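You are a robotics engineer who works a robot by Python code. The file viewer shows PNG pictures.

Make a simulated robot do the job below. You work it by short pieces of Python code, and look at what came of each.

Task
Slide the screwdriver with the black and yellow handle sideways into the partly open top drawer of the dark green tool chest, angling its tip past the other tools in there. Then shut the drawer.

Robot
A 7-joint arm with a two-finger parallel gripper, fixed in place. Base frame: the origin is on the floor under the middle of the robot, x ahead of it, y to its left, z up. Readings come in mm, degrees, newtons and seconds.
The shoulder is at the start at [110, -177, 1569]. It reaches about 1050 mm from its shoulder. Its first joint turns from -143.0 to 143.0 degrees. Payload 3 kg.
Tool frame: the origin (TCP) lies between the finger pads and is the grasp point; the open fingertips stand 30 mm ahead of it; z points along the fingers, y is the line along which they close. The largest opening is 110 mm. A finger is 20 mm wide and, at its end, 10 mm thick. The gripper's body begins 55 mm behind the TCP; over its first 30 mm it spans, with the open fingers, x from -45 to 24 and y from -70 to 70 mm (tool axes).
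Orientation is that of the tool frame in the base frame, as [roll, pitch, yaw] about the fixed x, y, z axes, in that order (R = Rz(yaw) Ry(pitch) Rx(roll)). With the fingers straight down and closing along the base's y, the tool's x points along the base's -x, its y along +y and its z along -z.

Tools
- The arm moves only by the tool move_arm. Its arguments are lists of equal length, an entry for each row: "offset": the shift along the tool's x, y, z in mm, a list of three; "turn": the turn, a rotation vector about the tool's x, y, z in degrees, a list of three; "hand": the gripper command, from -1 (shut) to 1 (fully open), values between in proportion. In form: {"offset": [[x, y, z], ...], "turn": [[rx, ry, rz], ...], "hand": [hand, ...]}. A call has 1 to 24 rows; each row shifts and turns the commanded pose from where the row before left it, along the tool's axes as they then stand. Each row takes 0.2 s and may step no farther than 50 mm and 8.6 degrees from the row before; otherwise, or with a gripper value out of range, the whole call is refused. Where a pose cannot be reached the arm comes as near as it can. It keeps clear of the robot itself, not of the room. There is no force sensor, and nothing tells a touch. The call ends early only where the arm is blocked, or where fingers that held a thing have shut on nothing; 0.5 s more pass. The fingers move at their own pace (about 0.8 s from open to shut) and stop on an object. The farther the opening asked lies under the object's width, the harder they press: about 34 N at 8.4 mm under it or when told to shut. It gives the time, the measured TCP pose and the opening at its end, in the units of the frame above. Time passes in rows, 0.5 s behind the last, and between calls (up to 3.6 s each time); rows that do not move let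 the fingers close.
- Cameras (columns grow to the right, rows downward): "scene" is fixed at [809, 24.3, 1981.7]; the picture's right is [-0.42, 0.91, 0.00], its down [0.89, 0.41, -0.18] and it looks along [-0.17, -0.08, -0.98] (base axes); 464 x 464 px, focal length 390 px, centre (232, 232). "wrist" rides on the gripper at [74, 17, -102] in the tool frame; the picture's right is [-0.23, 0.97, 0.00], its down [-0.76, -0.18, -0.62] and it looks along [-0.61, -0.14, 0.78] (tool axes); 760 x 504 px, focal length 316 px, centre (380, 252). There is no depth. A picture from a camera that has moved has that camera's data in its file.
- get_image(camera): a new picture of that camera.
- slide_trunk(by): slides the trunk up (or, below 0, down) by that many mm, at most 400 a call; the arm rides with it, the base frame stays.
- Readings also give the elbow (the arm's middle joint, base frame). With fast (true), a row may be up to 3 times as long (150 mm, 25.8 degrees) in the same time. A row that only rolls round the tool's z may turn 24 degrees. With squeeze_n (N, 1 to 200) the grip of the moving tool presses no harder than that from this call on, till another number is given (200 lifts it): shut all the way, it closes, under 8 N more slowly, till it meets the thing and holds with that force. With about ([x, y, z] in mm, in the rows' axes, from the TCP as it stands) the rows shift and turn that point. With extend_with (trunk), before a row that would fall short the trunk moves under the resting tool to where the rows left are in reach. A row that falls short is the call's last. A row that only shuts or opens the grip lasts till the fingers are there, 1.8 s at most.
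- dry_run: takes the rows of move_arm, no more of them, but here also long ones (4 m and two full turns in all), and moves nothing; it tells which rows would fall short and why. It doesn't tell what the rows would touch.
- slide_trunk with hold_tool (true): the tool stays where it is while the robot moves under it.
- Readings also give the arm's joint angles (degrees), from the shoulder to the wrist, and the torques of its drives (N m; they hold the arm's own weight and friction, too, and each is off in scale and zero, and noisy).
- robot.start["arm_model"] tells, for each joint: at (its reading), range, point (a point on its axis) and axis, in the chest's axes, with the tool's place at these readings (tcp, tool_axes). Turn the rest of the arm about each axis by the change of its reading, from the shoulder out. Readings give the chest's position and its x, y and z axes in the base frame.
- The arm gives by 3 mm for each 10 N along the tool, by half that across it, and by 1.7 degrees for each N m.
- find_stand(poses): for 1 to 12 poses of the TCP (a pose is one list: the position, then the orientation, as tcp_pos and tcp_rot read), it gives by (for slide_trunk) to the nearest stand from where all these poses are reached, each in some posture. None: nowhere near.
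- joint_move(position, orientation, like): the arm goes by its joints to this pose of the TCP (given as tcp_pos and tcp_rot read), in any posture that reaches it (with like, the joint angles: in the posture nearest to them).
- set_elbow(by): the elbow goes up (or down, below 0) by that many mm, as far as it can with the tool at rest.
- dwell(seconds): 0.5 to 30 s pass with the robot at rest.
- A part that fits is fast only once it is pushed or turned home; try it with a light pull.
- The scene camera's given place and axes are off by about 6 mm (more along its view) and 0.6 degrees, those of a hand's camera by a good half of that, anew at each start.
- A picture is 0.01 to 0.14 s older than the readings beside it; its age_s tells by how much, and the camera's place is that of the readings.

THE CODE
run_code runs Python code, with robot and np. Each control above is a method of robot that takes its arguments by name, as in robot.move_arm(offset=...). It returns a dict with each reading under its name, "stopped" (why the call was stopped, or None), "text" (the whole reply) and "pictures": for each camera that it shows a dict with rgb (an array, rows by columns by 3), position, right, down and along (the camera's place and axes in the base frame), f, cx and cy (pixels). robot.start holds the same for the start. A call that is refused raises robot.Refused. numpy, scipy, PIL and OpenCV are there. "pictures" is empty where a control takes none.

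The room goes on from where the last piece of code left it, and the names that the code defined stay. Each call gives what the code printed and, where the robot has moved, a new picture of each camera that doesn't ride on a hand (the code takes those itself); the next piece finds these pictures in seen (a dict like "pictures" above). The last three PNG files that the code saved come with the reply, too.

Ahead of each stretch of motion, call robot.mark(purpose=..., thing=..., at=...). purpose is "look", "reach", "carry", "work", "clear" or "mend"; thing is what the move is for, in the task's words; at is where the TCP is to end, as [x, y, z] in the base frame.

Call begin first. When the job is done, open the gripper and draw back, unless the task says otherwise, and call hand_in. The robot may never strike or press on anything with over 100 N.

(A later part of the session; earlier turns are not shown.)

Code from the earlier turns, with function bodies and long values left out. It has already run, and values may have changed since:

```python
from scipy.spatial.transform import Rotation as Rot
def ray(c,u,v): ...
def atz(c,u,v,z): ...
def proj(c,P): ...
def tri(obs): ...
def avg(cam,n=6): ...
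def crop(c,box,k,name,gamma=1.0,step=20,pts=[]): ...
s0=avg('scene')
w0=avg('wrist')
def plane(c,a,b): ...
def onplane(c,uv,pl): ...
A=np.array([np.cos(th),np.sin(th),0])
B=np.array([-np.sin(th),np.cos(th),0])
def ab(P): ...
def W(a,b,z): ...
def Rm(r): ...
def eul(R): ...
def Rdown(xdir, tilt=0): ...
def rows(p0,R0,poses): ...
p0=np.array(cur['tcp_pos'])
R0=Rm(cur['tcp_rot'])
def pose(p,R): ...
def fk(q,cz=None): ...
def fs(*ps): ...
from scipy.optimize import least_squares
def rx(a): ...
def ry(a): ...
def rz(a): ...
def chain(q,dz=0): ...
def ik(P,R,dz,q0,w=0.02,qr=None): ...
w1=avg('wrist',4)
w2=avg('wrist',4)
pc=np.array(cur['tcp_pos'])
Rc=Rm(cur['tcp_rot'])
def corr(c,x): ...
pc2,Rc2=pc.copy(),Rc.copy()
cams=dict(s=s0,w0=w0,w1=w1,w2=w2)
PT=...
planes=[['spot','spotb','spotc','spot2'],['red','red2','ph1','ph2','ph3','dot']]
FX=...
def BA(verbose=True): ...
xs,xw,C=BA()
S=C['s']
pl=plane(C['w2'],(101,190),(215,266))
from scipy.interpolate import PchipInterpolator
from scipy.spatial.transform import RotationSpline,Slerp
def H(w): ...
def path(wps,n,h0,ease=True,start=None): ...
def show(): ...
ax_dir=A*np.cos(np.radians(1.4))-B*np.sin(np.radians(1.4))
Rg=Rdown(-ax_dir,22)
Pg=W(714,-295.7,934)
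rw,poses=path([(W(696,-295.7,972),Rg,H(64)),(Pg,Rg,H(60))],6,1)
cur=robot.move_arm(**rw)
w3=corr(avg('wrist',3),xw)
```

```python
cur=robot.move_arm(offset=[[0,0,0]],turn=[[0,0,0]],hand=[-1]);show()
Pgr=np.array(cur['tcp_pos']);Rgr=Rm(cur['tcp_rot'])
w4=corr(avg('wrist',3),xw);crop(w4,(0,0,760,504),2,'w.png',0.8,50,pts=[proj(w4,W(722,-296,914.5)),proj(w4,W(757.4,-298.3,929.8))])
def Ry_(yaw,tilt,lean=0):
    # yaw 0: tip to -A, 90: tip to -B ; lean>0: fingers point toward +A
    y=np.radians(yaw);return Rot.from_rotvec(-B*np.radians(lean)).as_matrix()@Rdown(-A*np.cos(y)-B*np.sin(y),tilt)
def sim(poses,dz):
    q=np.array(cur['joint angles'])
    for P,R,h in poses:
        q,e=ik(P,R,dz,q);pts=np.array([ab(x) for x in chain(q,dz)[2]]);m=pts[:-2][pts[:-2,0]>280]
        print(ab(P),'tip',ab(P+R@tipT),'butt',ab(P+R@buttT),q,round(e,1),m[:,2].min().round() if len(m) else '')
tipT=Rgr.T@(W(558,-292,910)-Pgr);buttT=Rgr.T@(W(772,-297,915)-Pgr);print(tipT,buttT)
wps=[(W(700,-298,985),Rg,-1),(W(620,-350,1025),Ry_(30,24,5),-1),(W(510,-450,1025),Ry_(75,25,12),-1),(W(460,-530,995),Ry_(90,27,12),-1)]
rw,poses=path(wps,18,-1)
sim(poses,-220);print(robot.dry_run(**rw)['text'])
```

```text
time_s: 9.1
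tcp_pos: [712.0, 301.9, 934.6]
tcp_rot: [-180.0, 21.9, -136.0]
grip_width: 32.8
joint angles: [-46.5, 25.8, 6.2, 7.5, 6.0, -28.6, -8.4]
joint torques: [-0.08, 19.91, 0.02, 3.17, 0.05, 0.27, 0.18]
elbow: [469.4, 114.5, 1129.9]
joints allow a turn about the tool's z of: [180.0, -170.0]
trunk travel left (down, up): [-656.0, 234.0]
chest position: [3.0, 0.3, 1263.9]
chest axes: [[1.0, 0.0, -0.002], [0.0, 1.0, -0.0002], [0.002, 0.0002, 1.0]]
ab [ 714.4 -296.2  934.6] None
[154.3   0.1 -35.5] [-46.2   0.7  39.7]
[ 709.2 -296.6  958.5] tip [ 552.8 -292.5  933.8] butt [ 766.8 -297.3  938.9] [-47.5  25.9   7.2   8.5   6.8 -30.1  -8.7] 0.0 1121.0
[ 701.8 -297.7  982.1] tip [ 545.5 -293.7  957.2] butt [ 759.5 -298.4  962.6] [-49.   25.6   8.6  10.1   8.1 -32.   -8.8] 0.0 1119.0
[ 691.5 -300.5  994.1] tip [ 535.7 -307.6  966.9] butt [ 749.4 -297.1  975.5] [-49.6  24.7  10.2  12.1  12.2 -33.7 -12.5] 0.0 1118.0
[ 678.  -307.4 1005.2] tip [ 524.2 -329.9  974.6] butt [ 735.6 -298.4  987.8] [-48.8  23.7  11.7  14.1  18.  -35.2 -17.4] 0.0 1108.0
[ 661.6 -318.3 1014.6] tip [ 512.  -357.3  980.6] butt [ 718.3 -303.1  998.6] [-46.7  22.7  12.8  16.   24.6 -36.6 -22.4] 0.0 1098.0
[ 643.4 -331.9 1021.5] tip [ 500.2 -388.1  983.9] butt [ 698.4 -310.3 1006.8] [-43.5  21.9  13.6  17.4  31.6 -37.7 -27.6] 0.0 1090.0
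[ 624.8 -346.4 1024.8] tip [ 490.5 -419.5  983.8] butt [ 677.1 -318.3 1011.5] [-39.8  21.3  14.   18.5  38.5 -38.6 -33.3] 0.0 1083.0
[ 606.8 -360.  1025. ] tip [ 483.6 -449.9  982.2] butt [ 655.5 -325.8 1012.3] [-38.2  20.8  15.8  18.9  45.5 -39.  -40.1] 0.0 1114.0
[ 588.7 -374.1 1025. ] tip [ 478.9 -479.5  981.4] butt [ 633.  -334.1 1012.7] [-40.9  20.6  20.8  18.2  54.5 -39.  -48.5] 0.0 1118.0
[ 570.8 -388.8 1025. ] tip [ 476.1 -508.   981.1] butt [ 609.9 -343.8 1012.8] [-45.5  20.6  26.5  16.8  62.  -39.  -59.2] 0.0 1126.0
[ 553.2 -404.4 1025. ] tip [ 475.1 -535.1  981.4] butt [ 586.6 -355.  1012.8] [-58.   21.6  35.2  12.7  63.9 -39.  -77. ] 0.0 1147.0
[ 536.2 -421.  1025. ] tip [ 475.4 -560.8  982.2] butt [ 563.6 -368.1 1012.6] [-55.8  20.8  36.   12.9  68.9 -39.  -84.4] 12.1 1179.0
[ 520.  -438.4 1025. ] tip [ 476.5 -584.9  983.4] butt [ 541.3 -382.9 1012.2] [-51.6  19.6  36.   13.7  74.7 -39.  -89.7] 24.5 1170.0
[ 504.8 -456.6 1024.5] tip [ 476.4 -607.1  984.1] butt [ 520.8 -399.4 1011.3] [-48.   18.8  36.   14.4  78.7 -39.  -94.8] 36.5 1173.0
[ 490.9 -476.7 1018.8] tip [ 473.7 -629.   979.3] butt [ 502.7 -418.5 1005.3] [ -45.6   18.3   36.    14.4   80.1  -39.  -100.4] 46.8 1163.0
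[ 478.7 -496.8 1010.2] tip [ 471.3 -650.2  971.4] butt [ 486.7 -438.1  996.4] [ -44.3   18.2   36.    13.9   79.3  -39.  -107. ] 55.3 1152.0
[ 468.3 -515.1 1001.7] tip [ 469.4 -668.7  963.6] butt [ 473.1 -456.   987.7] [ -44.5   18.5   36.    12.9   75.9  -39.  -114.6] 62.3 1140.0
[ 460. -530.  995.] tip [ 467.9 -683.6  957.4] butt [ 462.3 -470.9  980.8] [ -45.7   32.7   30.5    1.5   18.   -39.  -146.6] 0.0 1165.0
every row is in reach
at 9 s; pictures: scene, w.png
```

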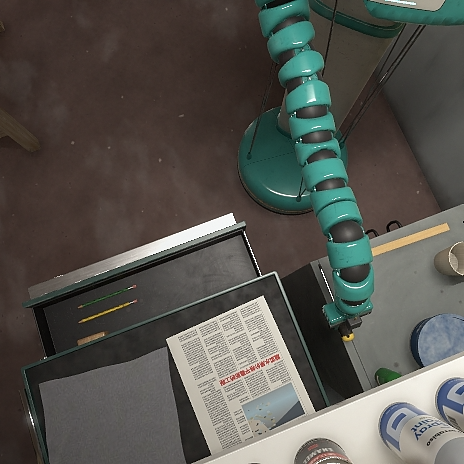

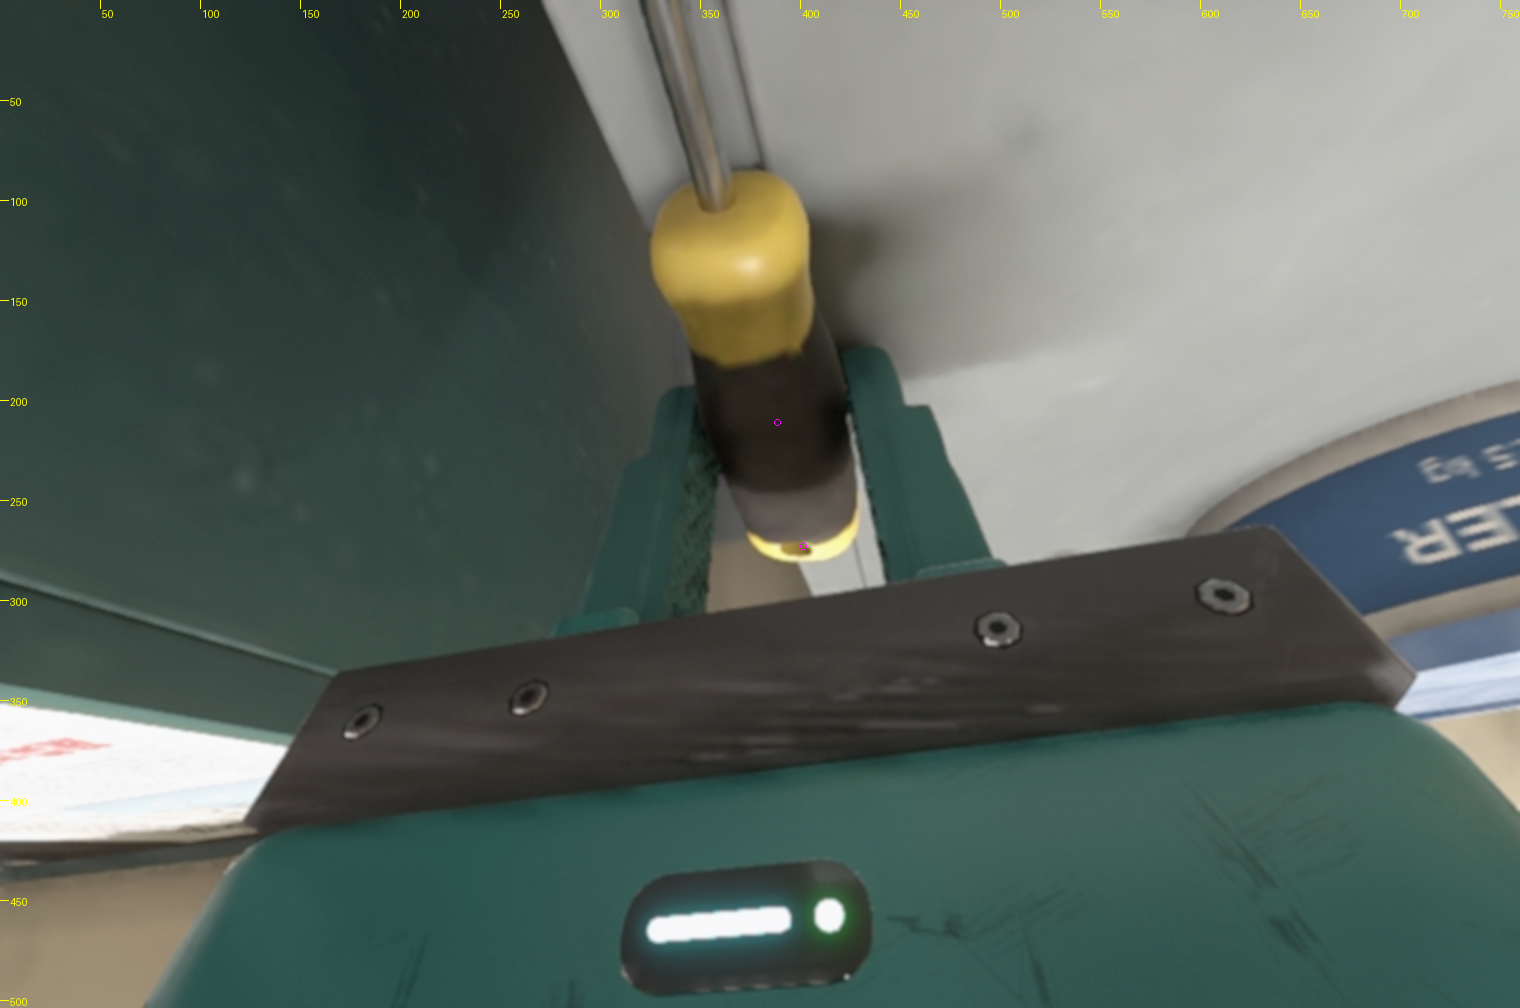

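```python
up=110
st=(Pgr+[0,0,up],Rgr)
wps=[(W(600,-350,1045),Ry_(35,24,4),-1),(W(500,-450,1030),Ry_(75,27,6),-1),(W(455,-520,1000),Ry_(90,30,4),-1),(W(452,-540,940),Ry_(90,30,0),-1),(W(452,-580,905),Ry_(90,22,0),-1)]
rw,poses=path(wps,22,-1,start=st)
sim(poses,-220+up)
```

```text
[ 704.1 -299.4 1044.7] tip [ 547.9 -303.4 1018.8] butt [ 761.8 -297.1 1025.6] [-47.1  24.6   7.6   9.2   9.3 -29.8 -12. ] 0.0 1216.0
[ 691.6 -303.6 1044.8] tip [ 536.3 -317.7 1017.2] butt [ 749.3 -297.6 1026.3] [-47.5  23.2   9.   11.4  13.4 -31.3 -15.5] 0.0 1198.0
[ 677.5 -308.9 1044.9] tip [ 524.  -334.6 1015.5] butt [ 734.8 -298.7 1027. ] [-46.9  21.8  10.2  13.4  18.1 -32.6 -19.2] 0.0 1181.0
[ 662.  -315.6 1044.9] tip [ 511.6 -354.1 1013.5] butt [ 718.5 -300.6 1027.9] [-45.4  20.6  11.1  15.2  23.  -33.8 -23.1] 0.0 1167.0
[ 645.4 -323.5 1045. ] tip [ 499.7 -375.7 1011.4] butt [ 700.5 -303.4 1028.7] [-43.3  19.5  11.7  16.7  28.  -34.8 -27.4] 0.0 1155.0
[ 628.2 -332.7 1045. ] tip [ 488.9 -399.1 1009.3] butt [ 681.3 -307.3 1029.5] [-40.5  18.7  12.1  18.   33.1 -35.6 -32.3] 0.0 1170.0
[ 610.7 -343.1 1045. ] tip [ 479.7 -423.7 1007.1] butt [ 661.1 -312.3 1030.4] [-37.5  18.   12.3  18.9  37.9 -36.4 -37.7] 0.0 1163.0
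[ 593.2 -354.7 1044.9] tip [ 472.3 -449.1 1005.4] butt [ 640.1 -318.6 1030.9] [-34.4  17.6  12.4  19.5  42.4 -37.2 -43.8] 0.0 1160.0
[ 576.  -367.9 1044.1] tip [ 467.  -475.4 1003.7] butt [ 618.8 -326.8 1030.5] [-31.4  17.4  12.4  19.6  46.1 -38.  -50.7] 0.0 1158.0
[ 559.3 -382.9 1042.4] tip [ 463.7 -502.3 1001.2] butt [ 597.2 -337.2 1029.1] [-28.6  17.5  12.5  19.5  49.2 -38.8 -58.4] 0.0 1158.0
[ 543.  -399.4 1039.9] tip [ 462.3 -529.1  998.1] butt [ 575.5 -349.7 1026.8] [-30.4  17.7  16.3  18.4  55.8 -39.  -67. ] 0.0 1204.0
[ 527.  -417.2 1036.7] tip [ 462.3 -555.5  994.5] butt [ 553.7 -364.1 1023.8] [-36.5  18.1  22.5  16.2  62.4 -39.  -78.4] 0.0 1208.0
[ 511.3 -436.  1033. ] tip [ 463.3 -580.9  990.6] butt [ 531.8 -380.2 1020.1] [-48.9  19.3  30.7  11.5  63.6 -39.  -96.1] 0.0 1203.0
[ 495.5 -455.7 1028.7] tip [ 463.4 -604.8  986. ] butt [ 510. -398. 1016.] [ -55.7   23.    33.8    6.5   49.8  -39.  -116.4] 0.0 1199.0
[ 477.2 -480.2 1021.8] tip [ 457.8 -631.1  978. ] butt [ 486.6 -421.4 1009.6] [ -50.9   25.5   31.4    4.4   38.6  -39.  -128.1] 0.0 1192.0
[ 461.7 -504.3 1011.6] tip [ 454.5 -655.9  966.5] butt [ 466.  -444.7  999.9] [ -42.6   26.6   27.1    3.4   32.3  -39.  -135.4] 0.0 1181.0
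[ 454.7 -521.4  998.2] tip [ 457.6 -672.8  951.9] butt [ 454.7 -461.6  986.9] [ -32.8   26.8   21.2    3.1   28.9  -38.9 -138.7] 0.0 1167.0
[ 452.7 -530.6  969. ] tip [ 454.1 -682.   922.6] butt [ 452.4 -470.8  957.7] [ -22.8   26.5   14.4    2.6   26.4  -37.6 -137.1] 0.0 1138.0
[ 452.  -539.7  940.6] tip [ 451.9 -691.1  894.2] butt [ 451.3 -479.8  929.3] [  -3.3   26.9    1.3    0.9   22.   -35.  -133. ] 3.1 1111.0
[ 452.  -552.4  924.2] tip [ 451.9 -706.1  885.9] butt [ 451.3 -493.3  909.7] [  -3.1   26.6    1.1    0.9   19.7  -33.8 -133.6] 6.0 1100.0
[ 452.  -566.7  912.4] tip [ 451.9 -722.   881.5] butt [ 451.3 -508.3  895.2] [  -2.9   26.4    0.9    0.9   17.6  -32.8 -134.1] 9.4 1093.0
[ 452. -580.  905.] tip [ 451.9 -736.4  880.1] butt [ 451.3 -522.3  885.5] [  -2.6   26.3    0.8    0.9   15.9  -32.1 -134.6] 12.7 1090.0
at 9 s; pictures: none, as the robot has not moved
```

```python
def sim(poses,dz,qr=None):
    q=np.array(cur['joint angles'])
    for P,R,h in poses:
        qq=q.copy();qq[4]*=0.7;qq[3]*=0.8;qq[2]*=0.9
        q,e=ik(P,R,dz,q,qr=qq);pts=np.array([ab(x) for x in chain(q,dz)[2]]);m=pts[:-2][pts[:-2,0]>280]
        print(ab(P),'tip',ab(P+R@tipT),'butt',ab(P+R@buttT),q,round(e,1),m[:,2].min().round() if len(m) else '')
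wps=[(W(700,-297,968),Rg,-1),(W(600,-315,985),Ry_(20,22,3),-1),(W(510,-375,988),Ry_(55,22,8),-1),(W(462,-450,988),Ry_(85,25,10),-1),(W(455,-505,982),Ry_(90,30,8),-1)]
rw,poses=path(wps,18,-1)
sim(poses,-220);print(robot.dry_run(**rw)['text'])
rw2,poses2=path(wps+[(W(452,-545,940),Ry_(90,30,0),-1),(W(452,-580,905),Ry_(90,22,0),-1)],24,-1)
sim(poses2[-6:],-220);print(robot.dry_run(**rw2)['text'])
```

```text
[ 706.9 -296.5  957.4] tip [ 550.5 -292.5  932.7] butt [ 764.5 -297.2  937.9] [-48.4  25.6   7.9   8.9   7.4 -30.4  -8.8] 0.0 1117.0
[ 695.  -297.4  970.3] tip [ 538.7 -297.3  944.8] butt [ 752.8 -296.7  950.9] [-50.7  24.6  10.3  11.   10.8 -32.3 -10.2] 0.0 1113.0
[ 676.3 -299.6  976. ] tip [ 520.7 -311.3  948.9] butt [ 734.  -294.5  957.3] [-51.7  22.9  12.7  13.8  17.  -34.4 -13.2] 0.0 1094.0
[ 651.4 -303.4  980.5] tip [ 497.7 -328.5  951.6] butt [ 708.7 -293.5  962.4] [-50.2  21.   14.4  16.8  24.6 -36.5 -15.1] 0.0 1074.0
[ 623.7 -308.9  983.5] tip [ 473.4 -348.3  952.7] butt [ 680.  -293.6  966.1] [-46.2  19.3  14.7  19.7  31.9 -38.3 -16.7] 0.0 1057.0
[ 598.7 -315.4  985.1] tip [ 453.6 -369.9  952.4] butt [ 653.4 -294.6  968.5] [-44.2  18.1  16.9  21.3  41.4 -39.  -19.1] 0.0 1081.0
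[ 577.2 -324.1  986.1] tip [ 440.5 -396.4  951.8] butt [ 629.2 -296.9  970.1] [-43.3  17.4  20.1  22.   51.5 -39.  -23.8] 0.0 1080.0
[ 556.8 -335.6  986.9] tip [ 431.  -425.1  951.3] butt [ 605.2 -302.2  971.5] [-41.3  16.8  22.3  22.4  59.8 -39.  -30. ] 0.0 1081.0
[ 537.9 -349.3  987.6] tip [ 425.4 -454.6  951. ] butt [ 582.  -310.1  972.5] [-39.5  16.5  24.2  22.4  66.9 -39.  -37.5] 0.0 1132.0
[ 520.9 -364.1  987.9] tip [ 423.6 -483.4  950.9] butt [ 559.8 -319.8  973.1] [-38.8  16.4  26.5  21.9  73.2 -39.  -46.3] 0.0 1134.0
[ 506.  -379.2  988. ] tip [ 425.3 -510.3  950.9] butt [ 539.2 -330.3  973.2] [-40.4  16.4  29.8  20.7  79.1 -39.  -56.6] 0.0 1140.0
[ 492.2 -394.1  988. ] tip [ 429.  -534.6  951. ] butt [ 519.1 -341.6  973.2] [-47.7  16.2  36.   17.9  84.9 -39.  -70.2] 0.0 1161.0
[ 480.  -409.7  988. ] tip [ 434.5 -557.   951.5] butt [ 500.7 -354.5  973.1] [-45.   15.8  36.   18.   87.5 -39.  -78. ] 11.6 1154.0
[ 470.3 -426.5  988. ] tip [ 442.  -578.1  952.1] butt [ 484.9 -369.3  972.9] [-42.9  15.6  36.   17.9  89.  -39.  -85.8] 24.0 1148.0
[ 463.5 -444.3  988. ] tip [ 451.2 -598.2  952.9] butt [ 472.3 -386.1  972.6] [-41.5  15.4  36.   17.6  89.2 -39.  -93.5] 36.8 1143.0
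[ 459.3 -464.1  987.2] tip [ 456.  -617.7  948.9] butt [ 464.5 -405.1  973. ] [-40.9  15.5  36.   16.8  88.7 -39.  -99.6] 50.7 1135.0
[ 456.5 -486.   984.5] tip [ 458.6 -638.5  941.9] butt [ 459.3 -426.5  971.9] [ -41.2   15.8   36.    15.5   86.7  -39.  -105.4] 64.4 1126.0
[ 455. -505.  982.] tip [ 461.3 -656.4  936. ] butt [ 455.8 -445.2  970.7] [ -42.1   16.3   36.    14.2   83.5  -39.  -111.2] 76.1 1117.0
would fall short: row 13, 14, 15, 16, 17, 18 (row 13: joint 3, 6 at its end (1 is at the shoulder); short by 10.0 mm and 4.0 degrees; another posture of the arm reaches the last pose; with extend_with the robot looks for a place from which the rows are in reach)
[ 454.3 -512.   978.9] tip [ 459.7 -663.4  932.8] butt [ 454.9 -452.2  967.6] [ -44.1   33.    28.7    0.1   15.1  -39.  -144.5] 0.0 1147.0
[ 452.7 -529.4  960.1] tip [ 455.2 -680.8  913.8] butt [ 452.6 -469.6  948.8] [ -34.1   32.2   22.4   -0.3   16.3  -38.7 -141.6] 0.0 1129.0
[ 452.  -544.5  940.6] tip [ 452.  -695.9  894.2] butt [ 451.3 -484.7  929.3] [ -21.8   31.1   14.3   -0.1   18.3  -38.5 -137.3] 0.0 1109.0
[ 452.  -558.3  926.5] tip [ 451.9 -712.   888.1] butt [ 451.3 -499.2  912. ] [ -19.5   30.7   12.6    0.    17.   -37.5 -137.3] 0.0 1100.0
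[ 452.  -570.2  914.6] tip [ 451.9 -725.5  883.6] butt [ 451.3 -511.8  897.4] [ -17.9   30.4   11.5    0.1   15.7  -36.6 -137.5] 0.0 1092.0
[ 452. -580.  905.] tip [ 451.9 -736.4  880.1] butt [ 451.3 -522.3  885.5] [ -16.5   30.1   10.4    0.2   14.6  -35.9 -137.5] 0.0 1086.0
would fall short: row 15, 16, 17, 18, 19, 20, 21 (row 15: joint 3, 6 at its end (1 is at the shoulder); short by 21.0 mm and 7.0 degrees; another posture of the arm reaches the last pose; with extend_with the robot looks for a place from which the rows are in reach)
at 9 s; pictures: scene
```

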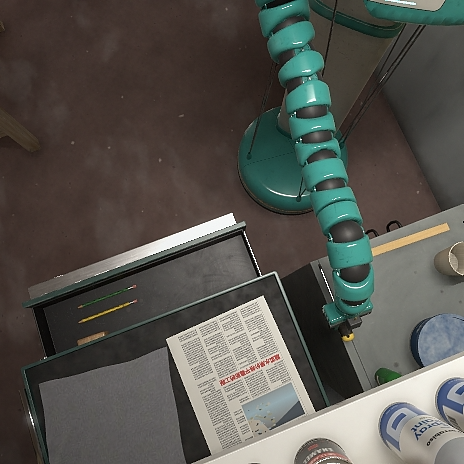

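```python
qa,e=ik(W(700,-297,1000),Rg,-220,cur['joint angles']);print(qa,e)
for P,R in [(W(458,-545,1005),Ry_(90,30,8)),(W(458,-560,1010),Ry_(90,30,10)),(W(455,-550,970),Ry_(90,31,5)),(W(452,-565,935),Ry_(90,31,3)),(W(452,-595,903),Ry_(90,22,2)),(W(452,-610,903),Ry_(90,22,2))]:
    qb,e=ik(P,R,-220,[-30,31,20,1,15,-37,-135]);print(ab(P),qb,e)
qb,e=ik(W(458,-555,1010),Ry_(90,30,10),-220,[-30,31,20,1,15,-37,-135])
for t in np.linspace(0,1,11):
    p,R,pts=chain(qa+(qb-qa)*t,-220);x=ab(R[:,0]);print(round(t,1),ab(p),'tip',ab(p+R@tipT),ab(R[:,2])*57,np.degrees(np.arctan2(-x[1],-x[0])).round())
```

```text
[-49.6  26.    9.1  10.5   8.1 -32.9  -8.8] 0.006866614625465185
[ 458. -545. 1005.] [ -32.1   33.9   22.3   -0.5   15.9  -39.  -143.2] 0.0024845595540930842
[ 458. -560. 1010.] [ -28.1   33.7   20.5   -0.3   18.4  -39.  -143.8] 0.0012795881606207555
[ 455. -550.  970.] [ -25.    32.    17.5   -0.    19.8  -39.  -140.5] 0.004298222301156641
[ 452. -565.  935.] [  -9.6   30.2    7.5    0.7   23.2  -38.3 -135.8] 0.04851435472020716
[ 452. -595.  903.] [  -8.7   29.5    6.1    0.9   16.8  -35.8 -136.5] 0.06195798883029763
[ 452. -610.  903.] [  -0.4   29.6    1.1    0.9   16.9  -35.3 -134.8] 6.658857176954043
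0.0 [ 700. -297. 1000.] tip [ 543.7 -293.   975.1] [ 21.3  -0.5 -52.8] -1.0
0.1 [ 683.4 -339.9  997.4] tip [ 527.1 -360.4  982.3] [ 18.2  -0.1 -54. ] 8.0
0.2 [ 663.6 -379.6  995.5] tip [ 511.7 -424.2  989.4] [ 15.2   1.1 -54.9] 17.0
0.3 [ 641.  -415.6  994.4] tip [ 498.  -483.8  994.8] [ 12.6   3.  -55.5] 26.0
0.4 [ 616.3 -447.7  993.9] tip [ 486.3 -538.   997.3] [ 10.3   5.5 -55.8] 35.0
0.5 [ 590.2 -475.6  994.2] tip [ 476.7 -586.   996.2] [  8.5   8.6 -55.7] 44.0
0.6 [ 563.3 -499.3  995.3] tip [ 469.5 -626.9  991.5] [  7.3  12.1 -55.2] 53.0
0.7 [ 536.  -518.9  997.3] tip [ 464.7 -659.7  984.3] [  6.7  16.  -54.3] 63.0
0.8 [ 509.1 -534.5 1000.3] tip [ 462.6 -683.9  975.9] [  6.7  20.1 -52.9] 73.0
0.9 [ 483.  -546.4 1004.5] tip [ 463.1 -699.3  968.4] [  7.4  24.3 -51. ] 84.0
1.0 [ 458. -555. 1010.] tip [ 465.9 -706.4  964.3] [  8.6  28.5 -48.6] 96.0
at 9 s; pictures: none, as the robot has not moved
```

```python
wps=[(W(706,-297,975),Rg,-1),(W(668,-370,1025),Ry_(17,21,0),-1),(W(590,-475,1028),Ry_(44,21,0),-1),(W(510,-532,1025),Ry_(73,25,4),-1),(W(456,-552,1005),Ry_(90,30,8),-1)]
rw,poses=path(wps,18,-1)
sim(poses,-220);t1=robot.dry_run(**rw)['text'];print(t1)
ext=[(W(454,-555,970),Ry_(90,31,6),-1),(W(452,-562,938),Ry_(90,31,4),-1),(W(452,-575,918),Ry_(90,26,3),-1),(W(452,-590,903),Ry_(90,22,2),-1)]
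t2=robot.dry_run(**rows(Pgr,Rgr,poses+ext))['text'];print(t2)
if t1.startswith('every') and t2.startswith('every'):
    robot.mark(purpose='carry',thing='screwdriver with the black and yellow handle',at=W(452,-590,903).tolist())
    cur=robot.move_arm(**rw);show()
    w5r=avg('wrist',4);w5=corr(w5r,xw);crop(w5,(0,0,760,504),2,'w.png',0.6,50)
```

```text
[ 710.4 -296.5  957.9] tip [ 554.  -292.4  933.2] butt [ 768.  -297.2  938.4] [-47.8  26.1   7.3   8.2   6.7 -29.9  -8.9] 0.0 1123.0
[ 704.6 -297.5  978.5] tip [ 548.2 -295.8  953.8] butt [ 762.2 -297.3  959. ] [-49.7  26.    9.    9.3   8.3 -31.4 -10.1] 0.0 1124.0
[ 696.8 -307.3  995.6] tip [ 540.7 -317.3  971.5] butt [ 754.2 -302.8  975.8] [-50.2  26.2  10.7   9.9  11.3 -32.7 -15.6] 0.0 1128.0
[ 687.1 -328.6 1011.5] tip [ 532.2 -351.8  988.1] butt [ 743.9 -319.3  991.4] [-49.7  26.6  12.3  10.   14.3 -33.7 -22.8] 0.0 1135.0
[ 675.4 -355.8 1022.5] tip [ 523.2 -393.3  999.9] butt [ 730.9 -341.4 1002.2] [-48.7  27.2  13.9   9.6  17.  -34.4 -31.1] 0.0 1158.0
[ 661.6 -380.4 1025.6] tip [ 513.9 -433.  1003.4] butt [ 715.3 -360.5 1005.1] [-48.2  27.7  15.7   9.1  19.7 -34.9 -40. ] 0.0 1165.0
[ 644.9 -406.3 1026.7] tip [ 503.8 -474.5 1004.5] butt [ 696.2 -380.6 1006.1] [-47.8  28.2  17.6   8.3  21.8 -35.4 -49.9] 0.0 1172.0
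[ 626.1 -433.  1027.4] tip [ 493.4 -516.5 1005.3] butt [ 674.2 -401.9 1006.9] [-47.   29.   19.2   7.2  22.5 -35.8 -60.4] 0.0 1183.0
[ 606.2 -458.  1027.9] tip [ 483.7 -555.9 1005.7] butt [ 650.5 -421.6 1007.4] [-45.4  30.   20.1   6.   21.8 -36.1 -70.9] 0.0 1195.0
[ 586.5 -478.3 1028. ] tip [ 476.3 -589.6 1005.1] butt [ 626.4 -437.  1007.8] [-43.8  30.9  20.7   4.8  20.7 -36.4 -81.1] 0.0 1207.0
[ 567.1 -495.  1027.7] tip [ 472.5 -619.1 1000.9] butt [ 602.  -448.8 1008.9] [-42.4  31.7  21.5   3.7  20.4 -36.7 -91.9] 0.0 1208.0
[ 548.  -509.5 1027.1] tip [ 469.9 -643.9  996.8] butt [ 577.4 -459.1 1009.6] [ -40.4   32.5   21.8    2.6   19.6  -36.9 -101.9] 0.0 1205.0
[ 529.4 -521.6 1026.2] tip [ 468.3 -663.8  992.8] butt [ 553.1 -467.9 1009.9] [ -38.1   33.1   21.7    1.7   18.6  -37.3 -111. ] 0.0 1203.0
[ 511.6 -531.2 1025.1] tip [ 467.1 -678.9  989.2] butt [ 529.6 -475.2 1009.8] [ -35.9   33.6   21.5    1.    17.5  -37.7 -119.3] 0.0 1200.0
[ 494.9 -538.8 1022. ] tip [ 465.9 -689.4  982.7] butt [ 507.8 -481.  1008. ] [ -33.8   34.    21.4    0.3   16.9  -38.  -126.8] 0.0 1195.0
[ 479.7 -544.7 1016.3] tip [ 464.6 -696.6  974.1] butt [ 487.9 -485.8 1003.4] [ -32.    34.2   21.2   -0.3   16.5  -38.2 -133.4] 0.0 1187.0
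[ 466.6 -549.1 1010.2] tip [ 463.4 -701.   965.8] butt [ 470.7 -489.5  998.2] [ -30.5   34.3   21.    -0.8   16.   -38.4 -139. ] 0.0 1179.0
[ 456. -552. 1005.] tip [ 462.3 -703.4  959. ] butt [ 456.8 -492.2  993.7] [ -29.3   34.3   20.8   -1.2   15.5  -38.5 -143.5] 0.0 1172.0
every row is in reach
every row is in reach
time_s: 13.9
tcp_pos: [714.6, -63.0, 1005.0]
tcp_rot: [-170.7, 29.6, -39.3]
grip_width: 32.8
joint angles: [-29.1, 35.3, 20.7, -2.5, 13.2, -37.5, -144.5]
joint torques: [0.76, 17.87, -2.32, 3.43, 1.04, -0.32, 0.16]
elbow: [566.6, -149.3, 1258.4]
joints allow a turn about the tool's z of: [310.0, -20.0]
trunk travel left (down, up): [-656.0, 234.0]
chest position: [2.6, -2.1, 1263.3]
chest axes: [[1.0, -0.0001, -0.0025], [0.0001, 1.0, 0.0011], [0.0025, -0.0011, 1.0]]
ab [ 455.9 -553.8 1005. ] None
at 14 s; pictures: scene, w.png
```

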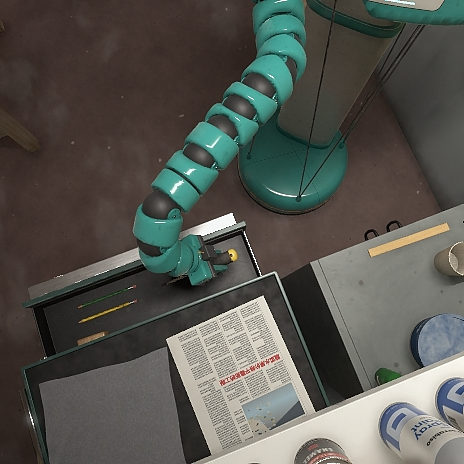

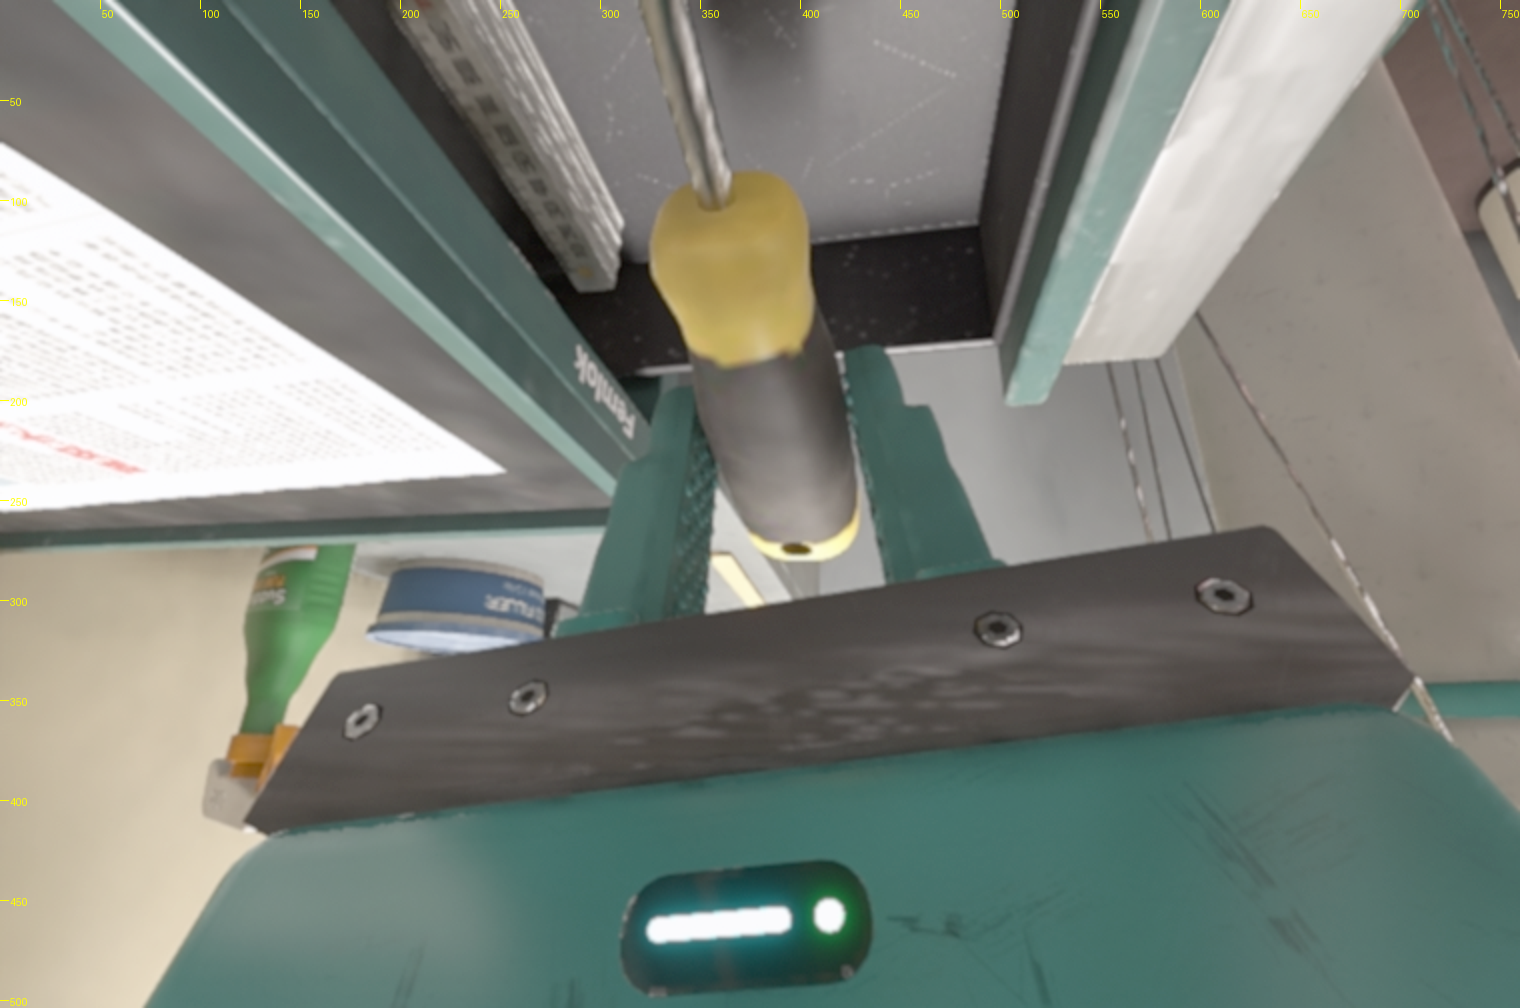

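```python
crop(w5,(400,0,720,230),4,'a.png',0.6,20)
crop(s0,(180,200,290,310),11,'b.png',0.8,10)
crop(w5,(160,0,400,280),4,'c.png',0.6,20)
```

```text
at 14 s; pictures: a.png, b.png, c.png
```

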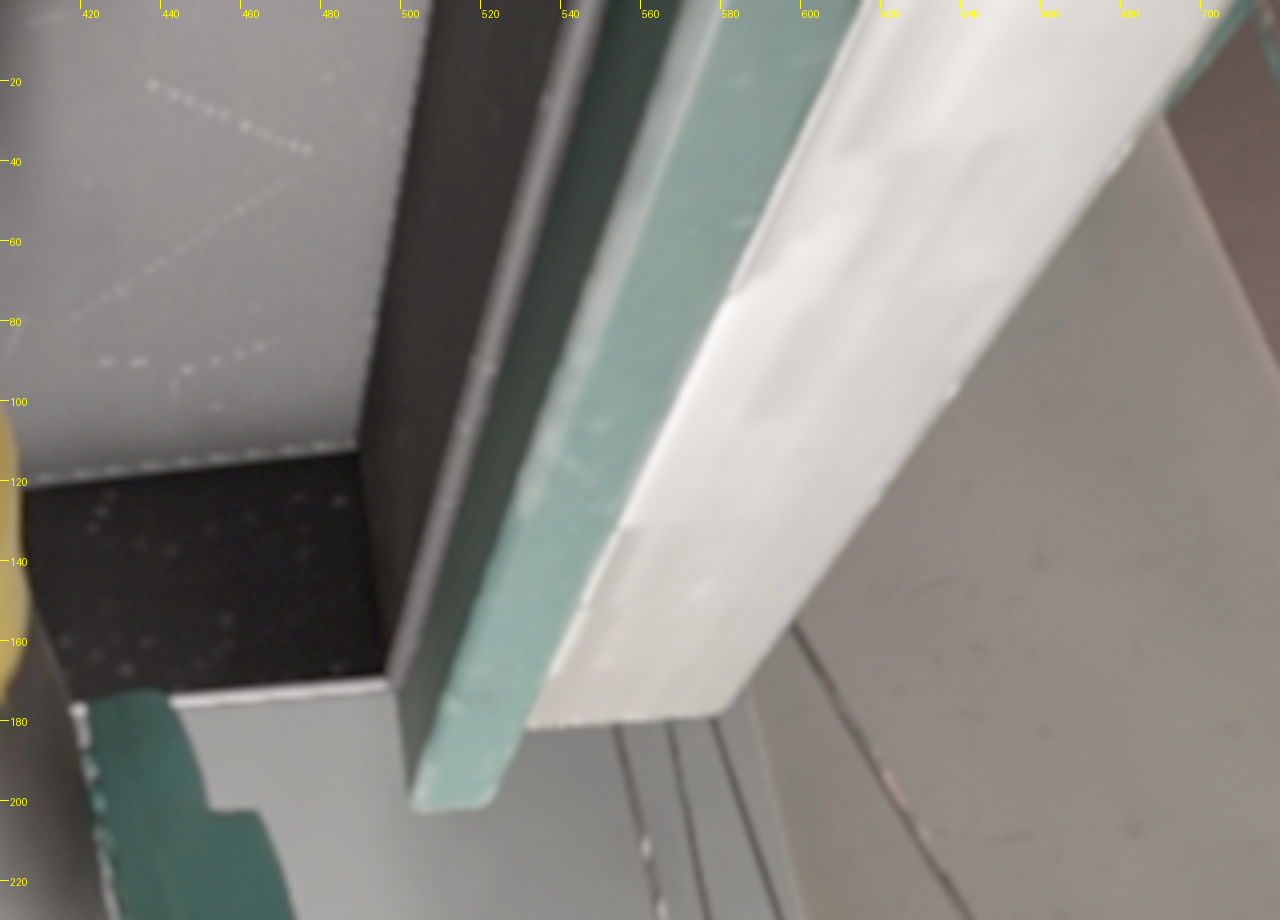

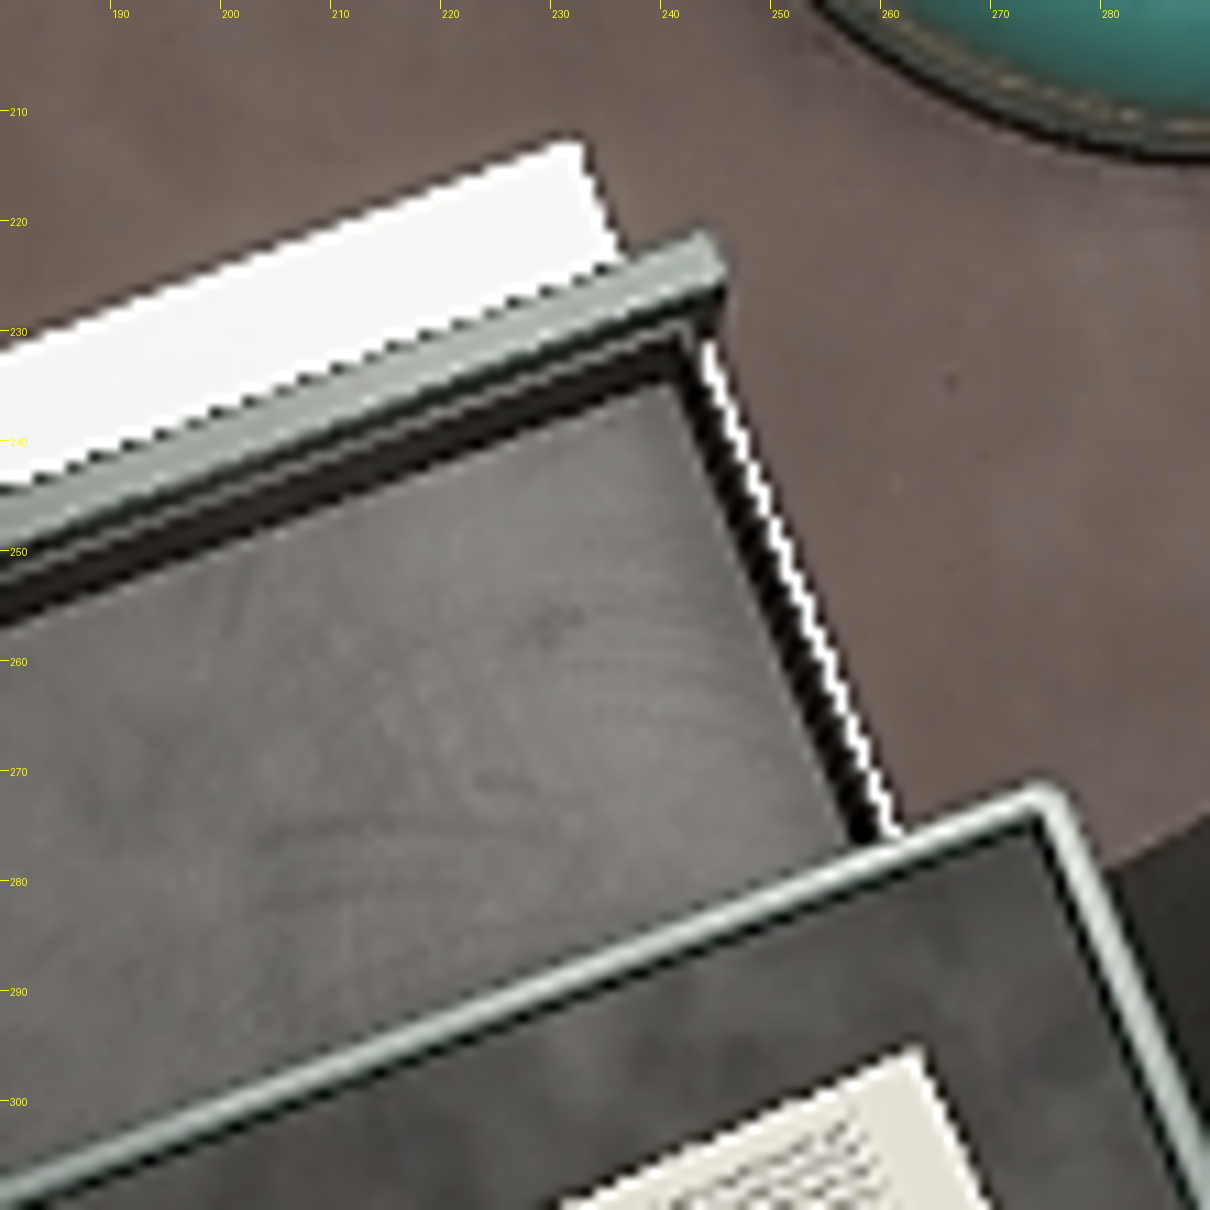

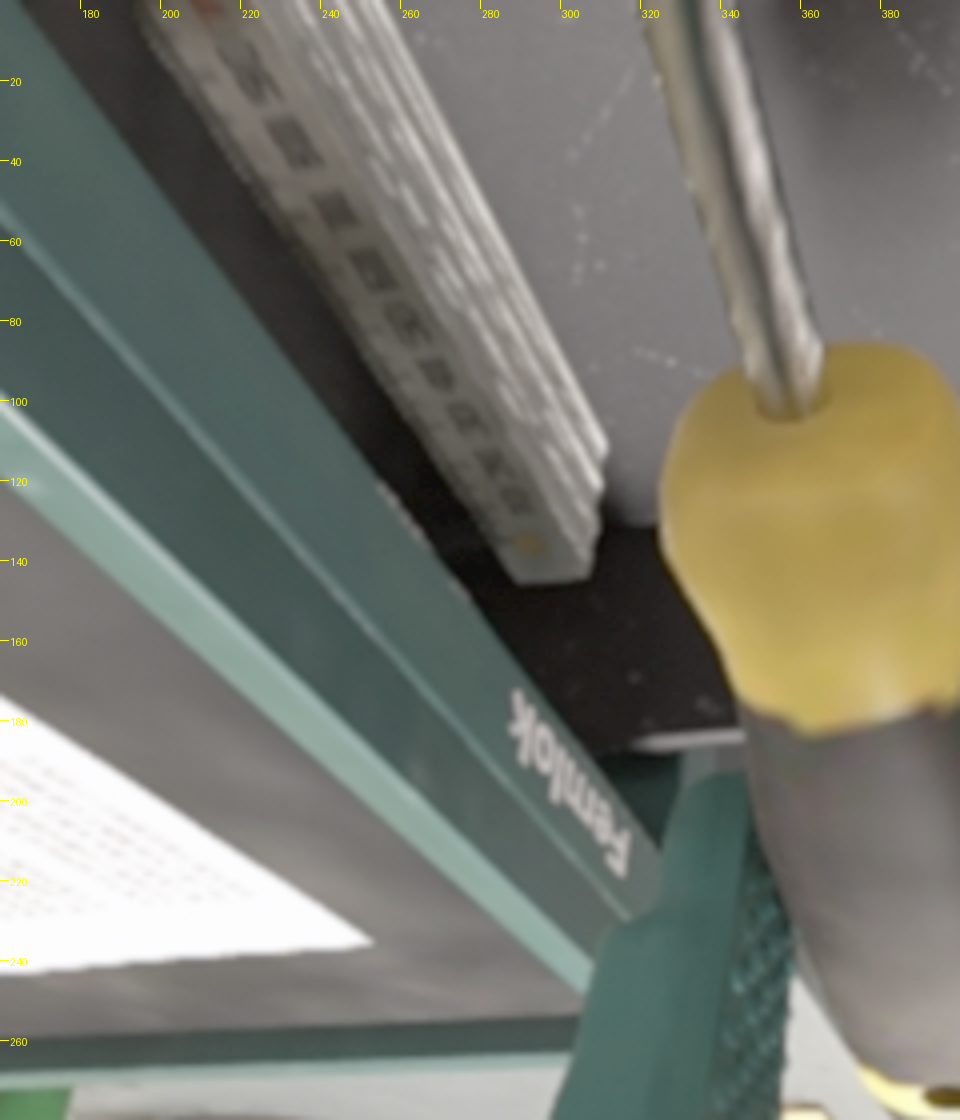

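```python
cams['w5']=w5r
PT['floorL']=[('s',241.1,234.6),('w5',489.3,112.3)]
PT['wallL']=[('s',242.6,229.6),('w5',497,170.5)]
PT['frontO']=[('s',244.3,220.6),('w5',523,202)]
PT['frontI']=[('s',246.3,225.5),('w5',502.5,203)]
PT['handle']=[('s',232.4,212.4),('w5',581.5,178.7)]
PT['paper']=[('s',263.4,294.9),('w5',254,235.7)]
planes[1].append('paper')
xs,xw,C=BA();S=C['s'];c5=C['w5']
for z in (858,862,866):print(z,[ab(atz(c5,u,v,z)) for u,v in [(507.5,0),(406,122.5),(311.5,110),(257,0)]])
pl=plane(c5,(160,98),(308,239));print('rim front',ab(onplane(S,(21,368),pl)),ab(onplane(S,(180,306.3),pl)),ab(onplane(S,(275,270.8),pl)))
for a in (530,533,536):
    pl=(W(a,0,0),A);print([ab(onplane(c5,uv,pl)) for uv in [(165,0),(325,212),(160,98),(308,239),(160,52),(318,229)]])
```

```text
cost 29.906660622932453 55 [4.95, -2.88, 4.23, 0.56, -0.09, 0.48, -1.58, -0.9, -1.93, -0.37, -0.42, -0.16]
hole [ 757.2 -298.3  929.9] [1.1 0.9 1.3] [[0.0, 0.1], [-0.3, -0.2], [0.1, 0.1]]
spot [ 874.3 -206.6  898.5] [1.3 1.4 1.3] [[-0.1, 0.0], [-0.0, -0.1], [0.3, 0.2]]
spotb [ 897.7 -207.1  898.5] [1.7 2.  1.4] [[-0.0, -0.2], [0.0, 0.3]]
spotc [ 972.8 -166.   898.5] [2.  2.5 1.4] [[-0.3, -0.2], [0.2, 0.4]]
spot2 [ 645.6 -202.1  898.9] [0.6 1.1 1.4] [[0.3, 0.4], [-0.2, -0.4]]
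red [ 728.2 -487.5  959.4] [1.1 0.7 0.9] [[0.4, -0.0], [-0.8, 0.4], [0.0, -0.2]]
red2 [ 739.7 -489.1  959.8] [1.1 0.7 0.9] [[-0.2, -0.2], [-0.5, 0.4], [0.6, -0.3]]
ph1 [ 801.4 -485.8  959.5] [1.2 0.9 1.1] [[0.1, 0.0], [-0.3, 0.1]]
ph2 [ 808.1 -619.4  959.7] [1.3 1.  1. ] [[0.3, 0.1], [0.7, 0.7], [-1.1, -0.9]]
ph3 [ 879.7 -482.   959.5] [1.3 1.1 1.1] [[-0.0, -0.1], [0.0, 0.3]]
dot [ 860.6 -599.2  959.6] [1.4 1.1 1.1] [[0.0, -0.0], [-0.0, 0.1]]
neck [ 665.5 -294.1  912. ] [1.1 1.  1.8] [[-0.7, -0.0], [0.6, 0.2]]
floorL [ 393.  -455.6  853.7] [1.5 1.  1.9] [[-0.0, -0.1], [-0.1, -0.0]]
wallL [ 391.1 -451.1  907.1] [1.4 1.  1.4] [[0.1, 0.2], [0.2, 0.0]]
frontO [ 372.7 -439.7  929.8] [1.4 0.9 1.2] [[-0.0, -0.0], [-0.1, -0.0]]
frontI [ 387.6 -439.6  929.5] [1.3 1.  1.2] [[0.0, 0.0], [0.0, 0.0]]
handle [ 338.8 -461.4  926.3] [1.5 0.8 1.2] [[0.1, 0.1], [0.1, 0.0]]
paper [ 578.7 -469.   959.5] [0.7 1.1 0.9] [[0.0, -0.1], [-0.2, 0.1]]
[[1.1, 0.1], [0.1, -1.0], [-0.3, 1.2], [-0.6, -0.5], [0.2, -0.5], [-0.6, 0.1], [-0.4, -0.6], [-0.3, -0.9]]
858 [array([ 393.8, -543.9,  858. ]), array([ 460.9, -459.9,  858. ]), array([ 535. , -486.2,  858. ]), array([ 533.3, -569.1,  858. ])]
862 [array([ 394.7, -546.5,  862. ]), array([ 460.4, -464.2,  862. ]), array([ 532.9, -490. ,  862. ]), array([ 531.3, -571.2,  862. ])]
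866 [array([ 395.5, -549.2,  866. ]), array([ 459.9, -468.6,  866. ]), array([ 530.9, -493.8,  866. ]), array([ 529.3, -573.3,  866. ])]
rim front [  527.5 -1095.8   967.2] [ 528.8 -678.3  967.7] [ 532.7 -418.4  965.1]
[array([ 530. , -613.2,  930.6]), array([ 530. , -449.6,  932.3]), array([ 530. , -603.6,  966.8]), array([ 530. , -475.3,  967.3]), array([ 530. , -608.7,  951. ]), array([ 530. , -459.9,  952.5])]
[array([ 533. , -611.3,  926.7]), array([ 533. , -442.6,  928.5]), array([ 533. , -601.4,  964.1]), array([ 533. , -469.1,  964.6]), array([ 533. , -606.7,  947.8]), array([ 533. , -453.2,  949.3])]
[array([ 536. , -609.5,  922.8]), array([ 536. , -435.6,  924.6]), array([ 536. , -599.3,  961.4]), array([ 536. , -462.9,  961.9]), array([ 536. , -604.7,  944.6]), array([ 536. , -446.6,  946.1])]
at 14 s; pictures: none, as the robot has not moved
```

```python
pc=np.array(cur['tcp_pos']);Rc=Rm(cur['tcp_rot'])
print('rail',[Rc.T@(onplane(c5,uv,(pc+Rc@[0,0,-55],Rc[:,2]))-pc) for uv in [(635,263),(166,337)]])
Pp=W(455,-590,891.5)
wps=[(W(455,-556,960),Ry_(90,31,6),-1),(W(455,-562,922),Ry_(90,30,4),-1),(W(455,-577,902),Ry_(90,25,3),-1),(Pp,Ry_(90,22,2),-1)]
rw,poses=path(wps,10,-1)
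sim(poses,-220);t1=robot.dry_run(**rw)['text'];print(t1)
if t1.startswith('every'):
    robot.mark(purpose='carry',thing='screwdriver with the black and yellow handle',at=Pp.tolist())
    cur=robot.move_arm(**rw);show()
    w6r=avg('wrist',4);w6=corr(w6r,xw);crop(w6,(0,0,760,504),2,'w.png',0.6,50,pts=[proj(w6,W(393,-455.6,853.7))])
```

```text
rail [array([ 25. ,  54.2, -55. ]), array([ 24.4, -53.1, -55. ])]
[ 455.7 -554.   995.9] tip [ 463.  -705.2  949.6] butt [ 455.9 -494.1  984.8] [ -26.3   34.7   19.    -2.4   15.1  -37.4 -144. ] 0.0 1163.0
[ 455.3 -554.4  983.6] tip [ 461.8 -705.5  936.3] butt [ 455.6 -494.5  972.7] [ -24.9   34.1   18.    -2.4   16.2  -37.2 -143.6] 0.0 1150.0
[ 455.  -555.4  968.7] tip [ 460.6 -706.1  920.5] butt [ 455.4 -495.4  958.2] [ -22.7   33.4   16.5   -2.3   17.8  -37.  -142.9] 0.0 1135.0
[ 455.  -556.7  952. ] tip [ 459.6 -707.5  903.7] butt [ 455.3 -496.7  941.5] [ -20.2   32.6   14.7   -2.1   19.1  -36.7 -142. ] 0.0 1119.0
[ 455.  -559.2  933.8] tip [ 458.8 -710.3  886.6] butt [ 455.2 -499.3  922.8] [ -17.1   31.8   12.4   -1.7   20.2  -36.4 -140.8] 0.0 1101.0
[ 455.  -563.   919.3] tip [ 457.9 -714.9  874.5] butt [ 455.1 -503.4  907.4] [ -14.1   31.    10.1   -1.3   20.7  -36.1 -139.5] 0.0 1089.0
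[ 455.  -569.9  909.3] tip [ 457.2 -723.5  870.9] butt [ 455.1 -510.7  894.9] [ -14.3   30.8   10.    -1.2   19.1  -35.4 -139.5] 0.0 1083.0
[ 455.  -577.4  901.5] tip [ 456.6 -732.4  868.9] butt [ 455.1 -518.9  885. ] [ -13.4   30.5    9.2   -1.    17.9  -34.9 -139.1] 0.0 1078.0
[ 455.  -584.4  895.5] tip [ 456.1 -740.2  867.4] butt [ 455.  -526.3  877.2] [ -10.9   30.1    7.3   -0.6   17.1  -34.7 -137.9] 0.0 1075.0
[ 455.  -590.   891.5] tip [ 455.7 -746.4  866.6] butt [ 454.9 -532.3  872. ] [  -7.8   29.8    5.1   -0.1   16.6  -34.6 -136.5] 0.0 1072.0
every row is in reach
time_s: 16.3
tcp_pos: [740.1, -87.6, 891.1]
tcp_rot: [-177.9, 22.1, -44.1]
grip_width: 32.8
joint angles: [-10.9, 30.8, 7.0, -1.9, 15.4, -33.3, -138.1]
joint torques: [-0.16, 20.22, -0.77, 5.32, 0.62, -0.61, 0.08]
elbow: [586.9, -158.2, 1182.3]
joints allow a turn about the tool's z of: [310.0, -40.0]
trunk travel left (down, up): [-656.0, 234.0]
chest position: [3.0, -1.8, 1266.4]
chest axes: [[1.0, -0.0001, -0.0026], [0.0001, 1.0, 0.0012], [0.0026, -0.0012, 1.0]]
ab [ 456.3 -589.3  891.1] None
at 16 s; pictures: scene, w.png
```

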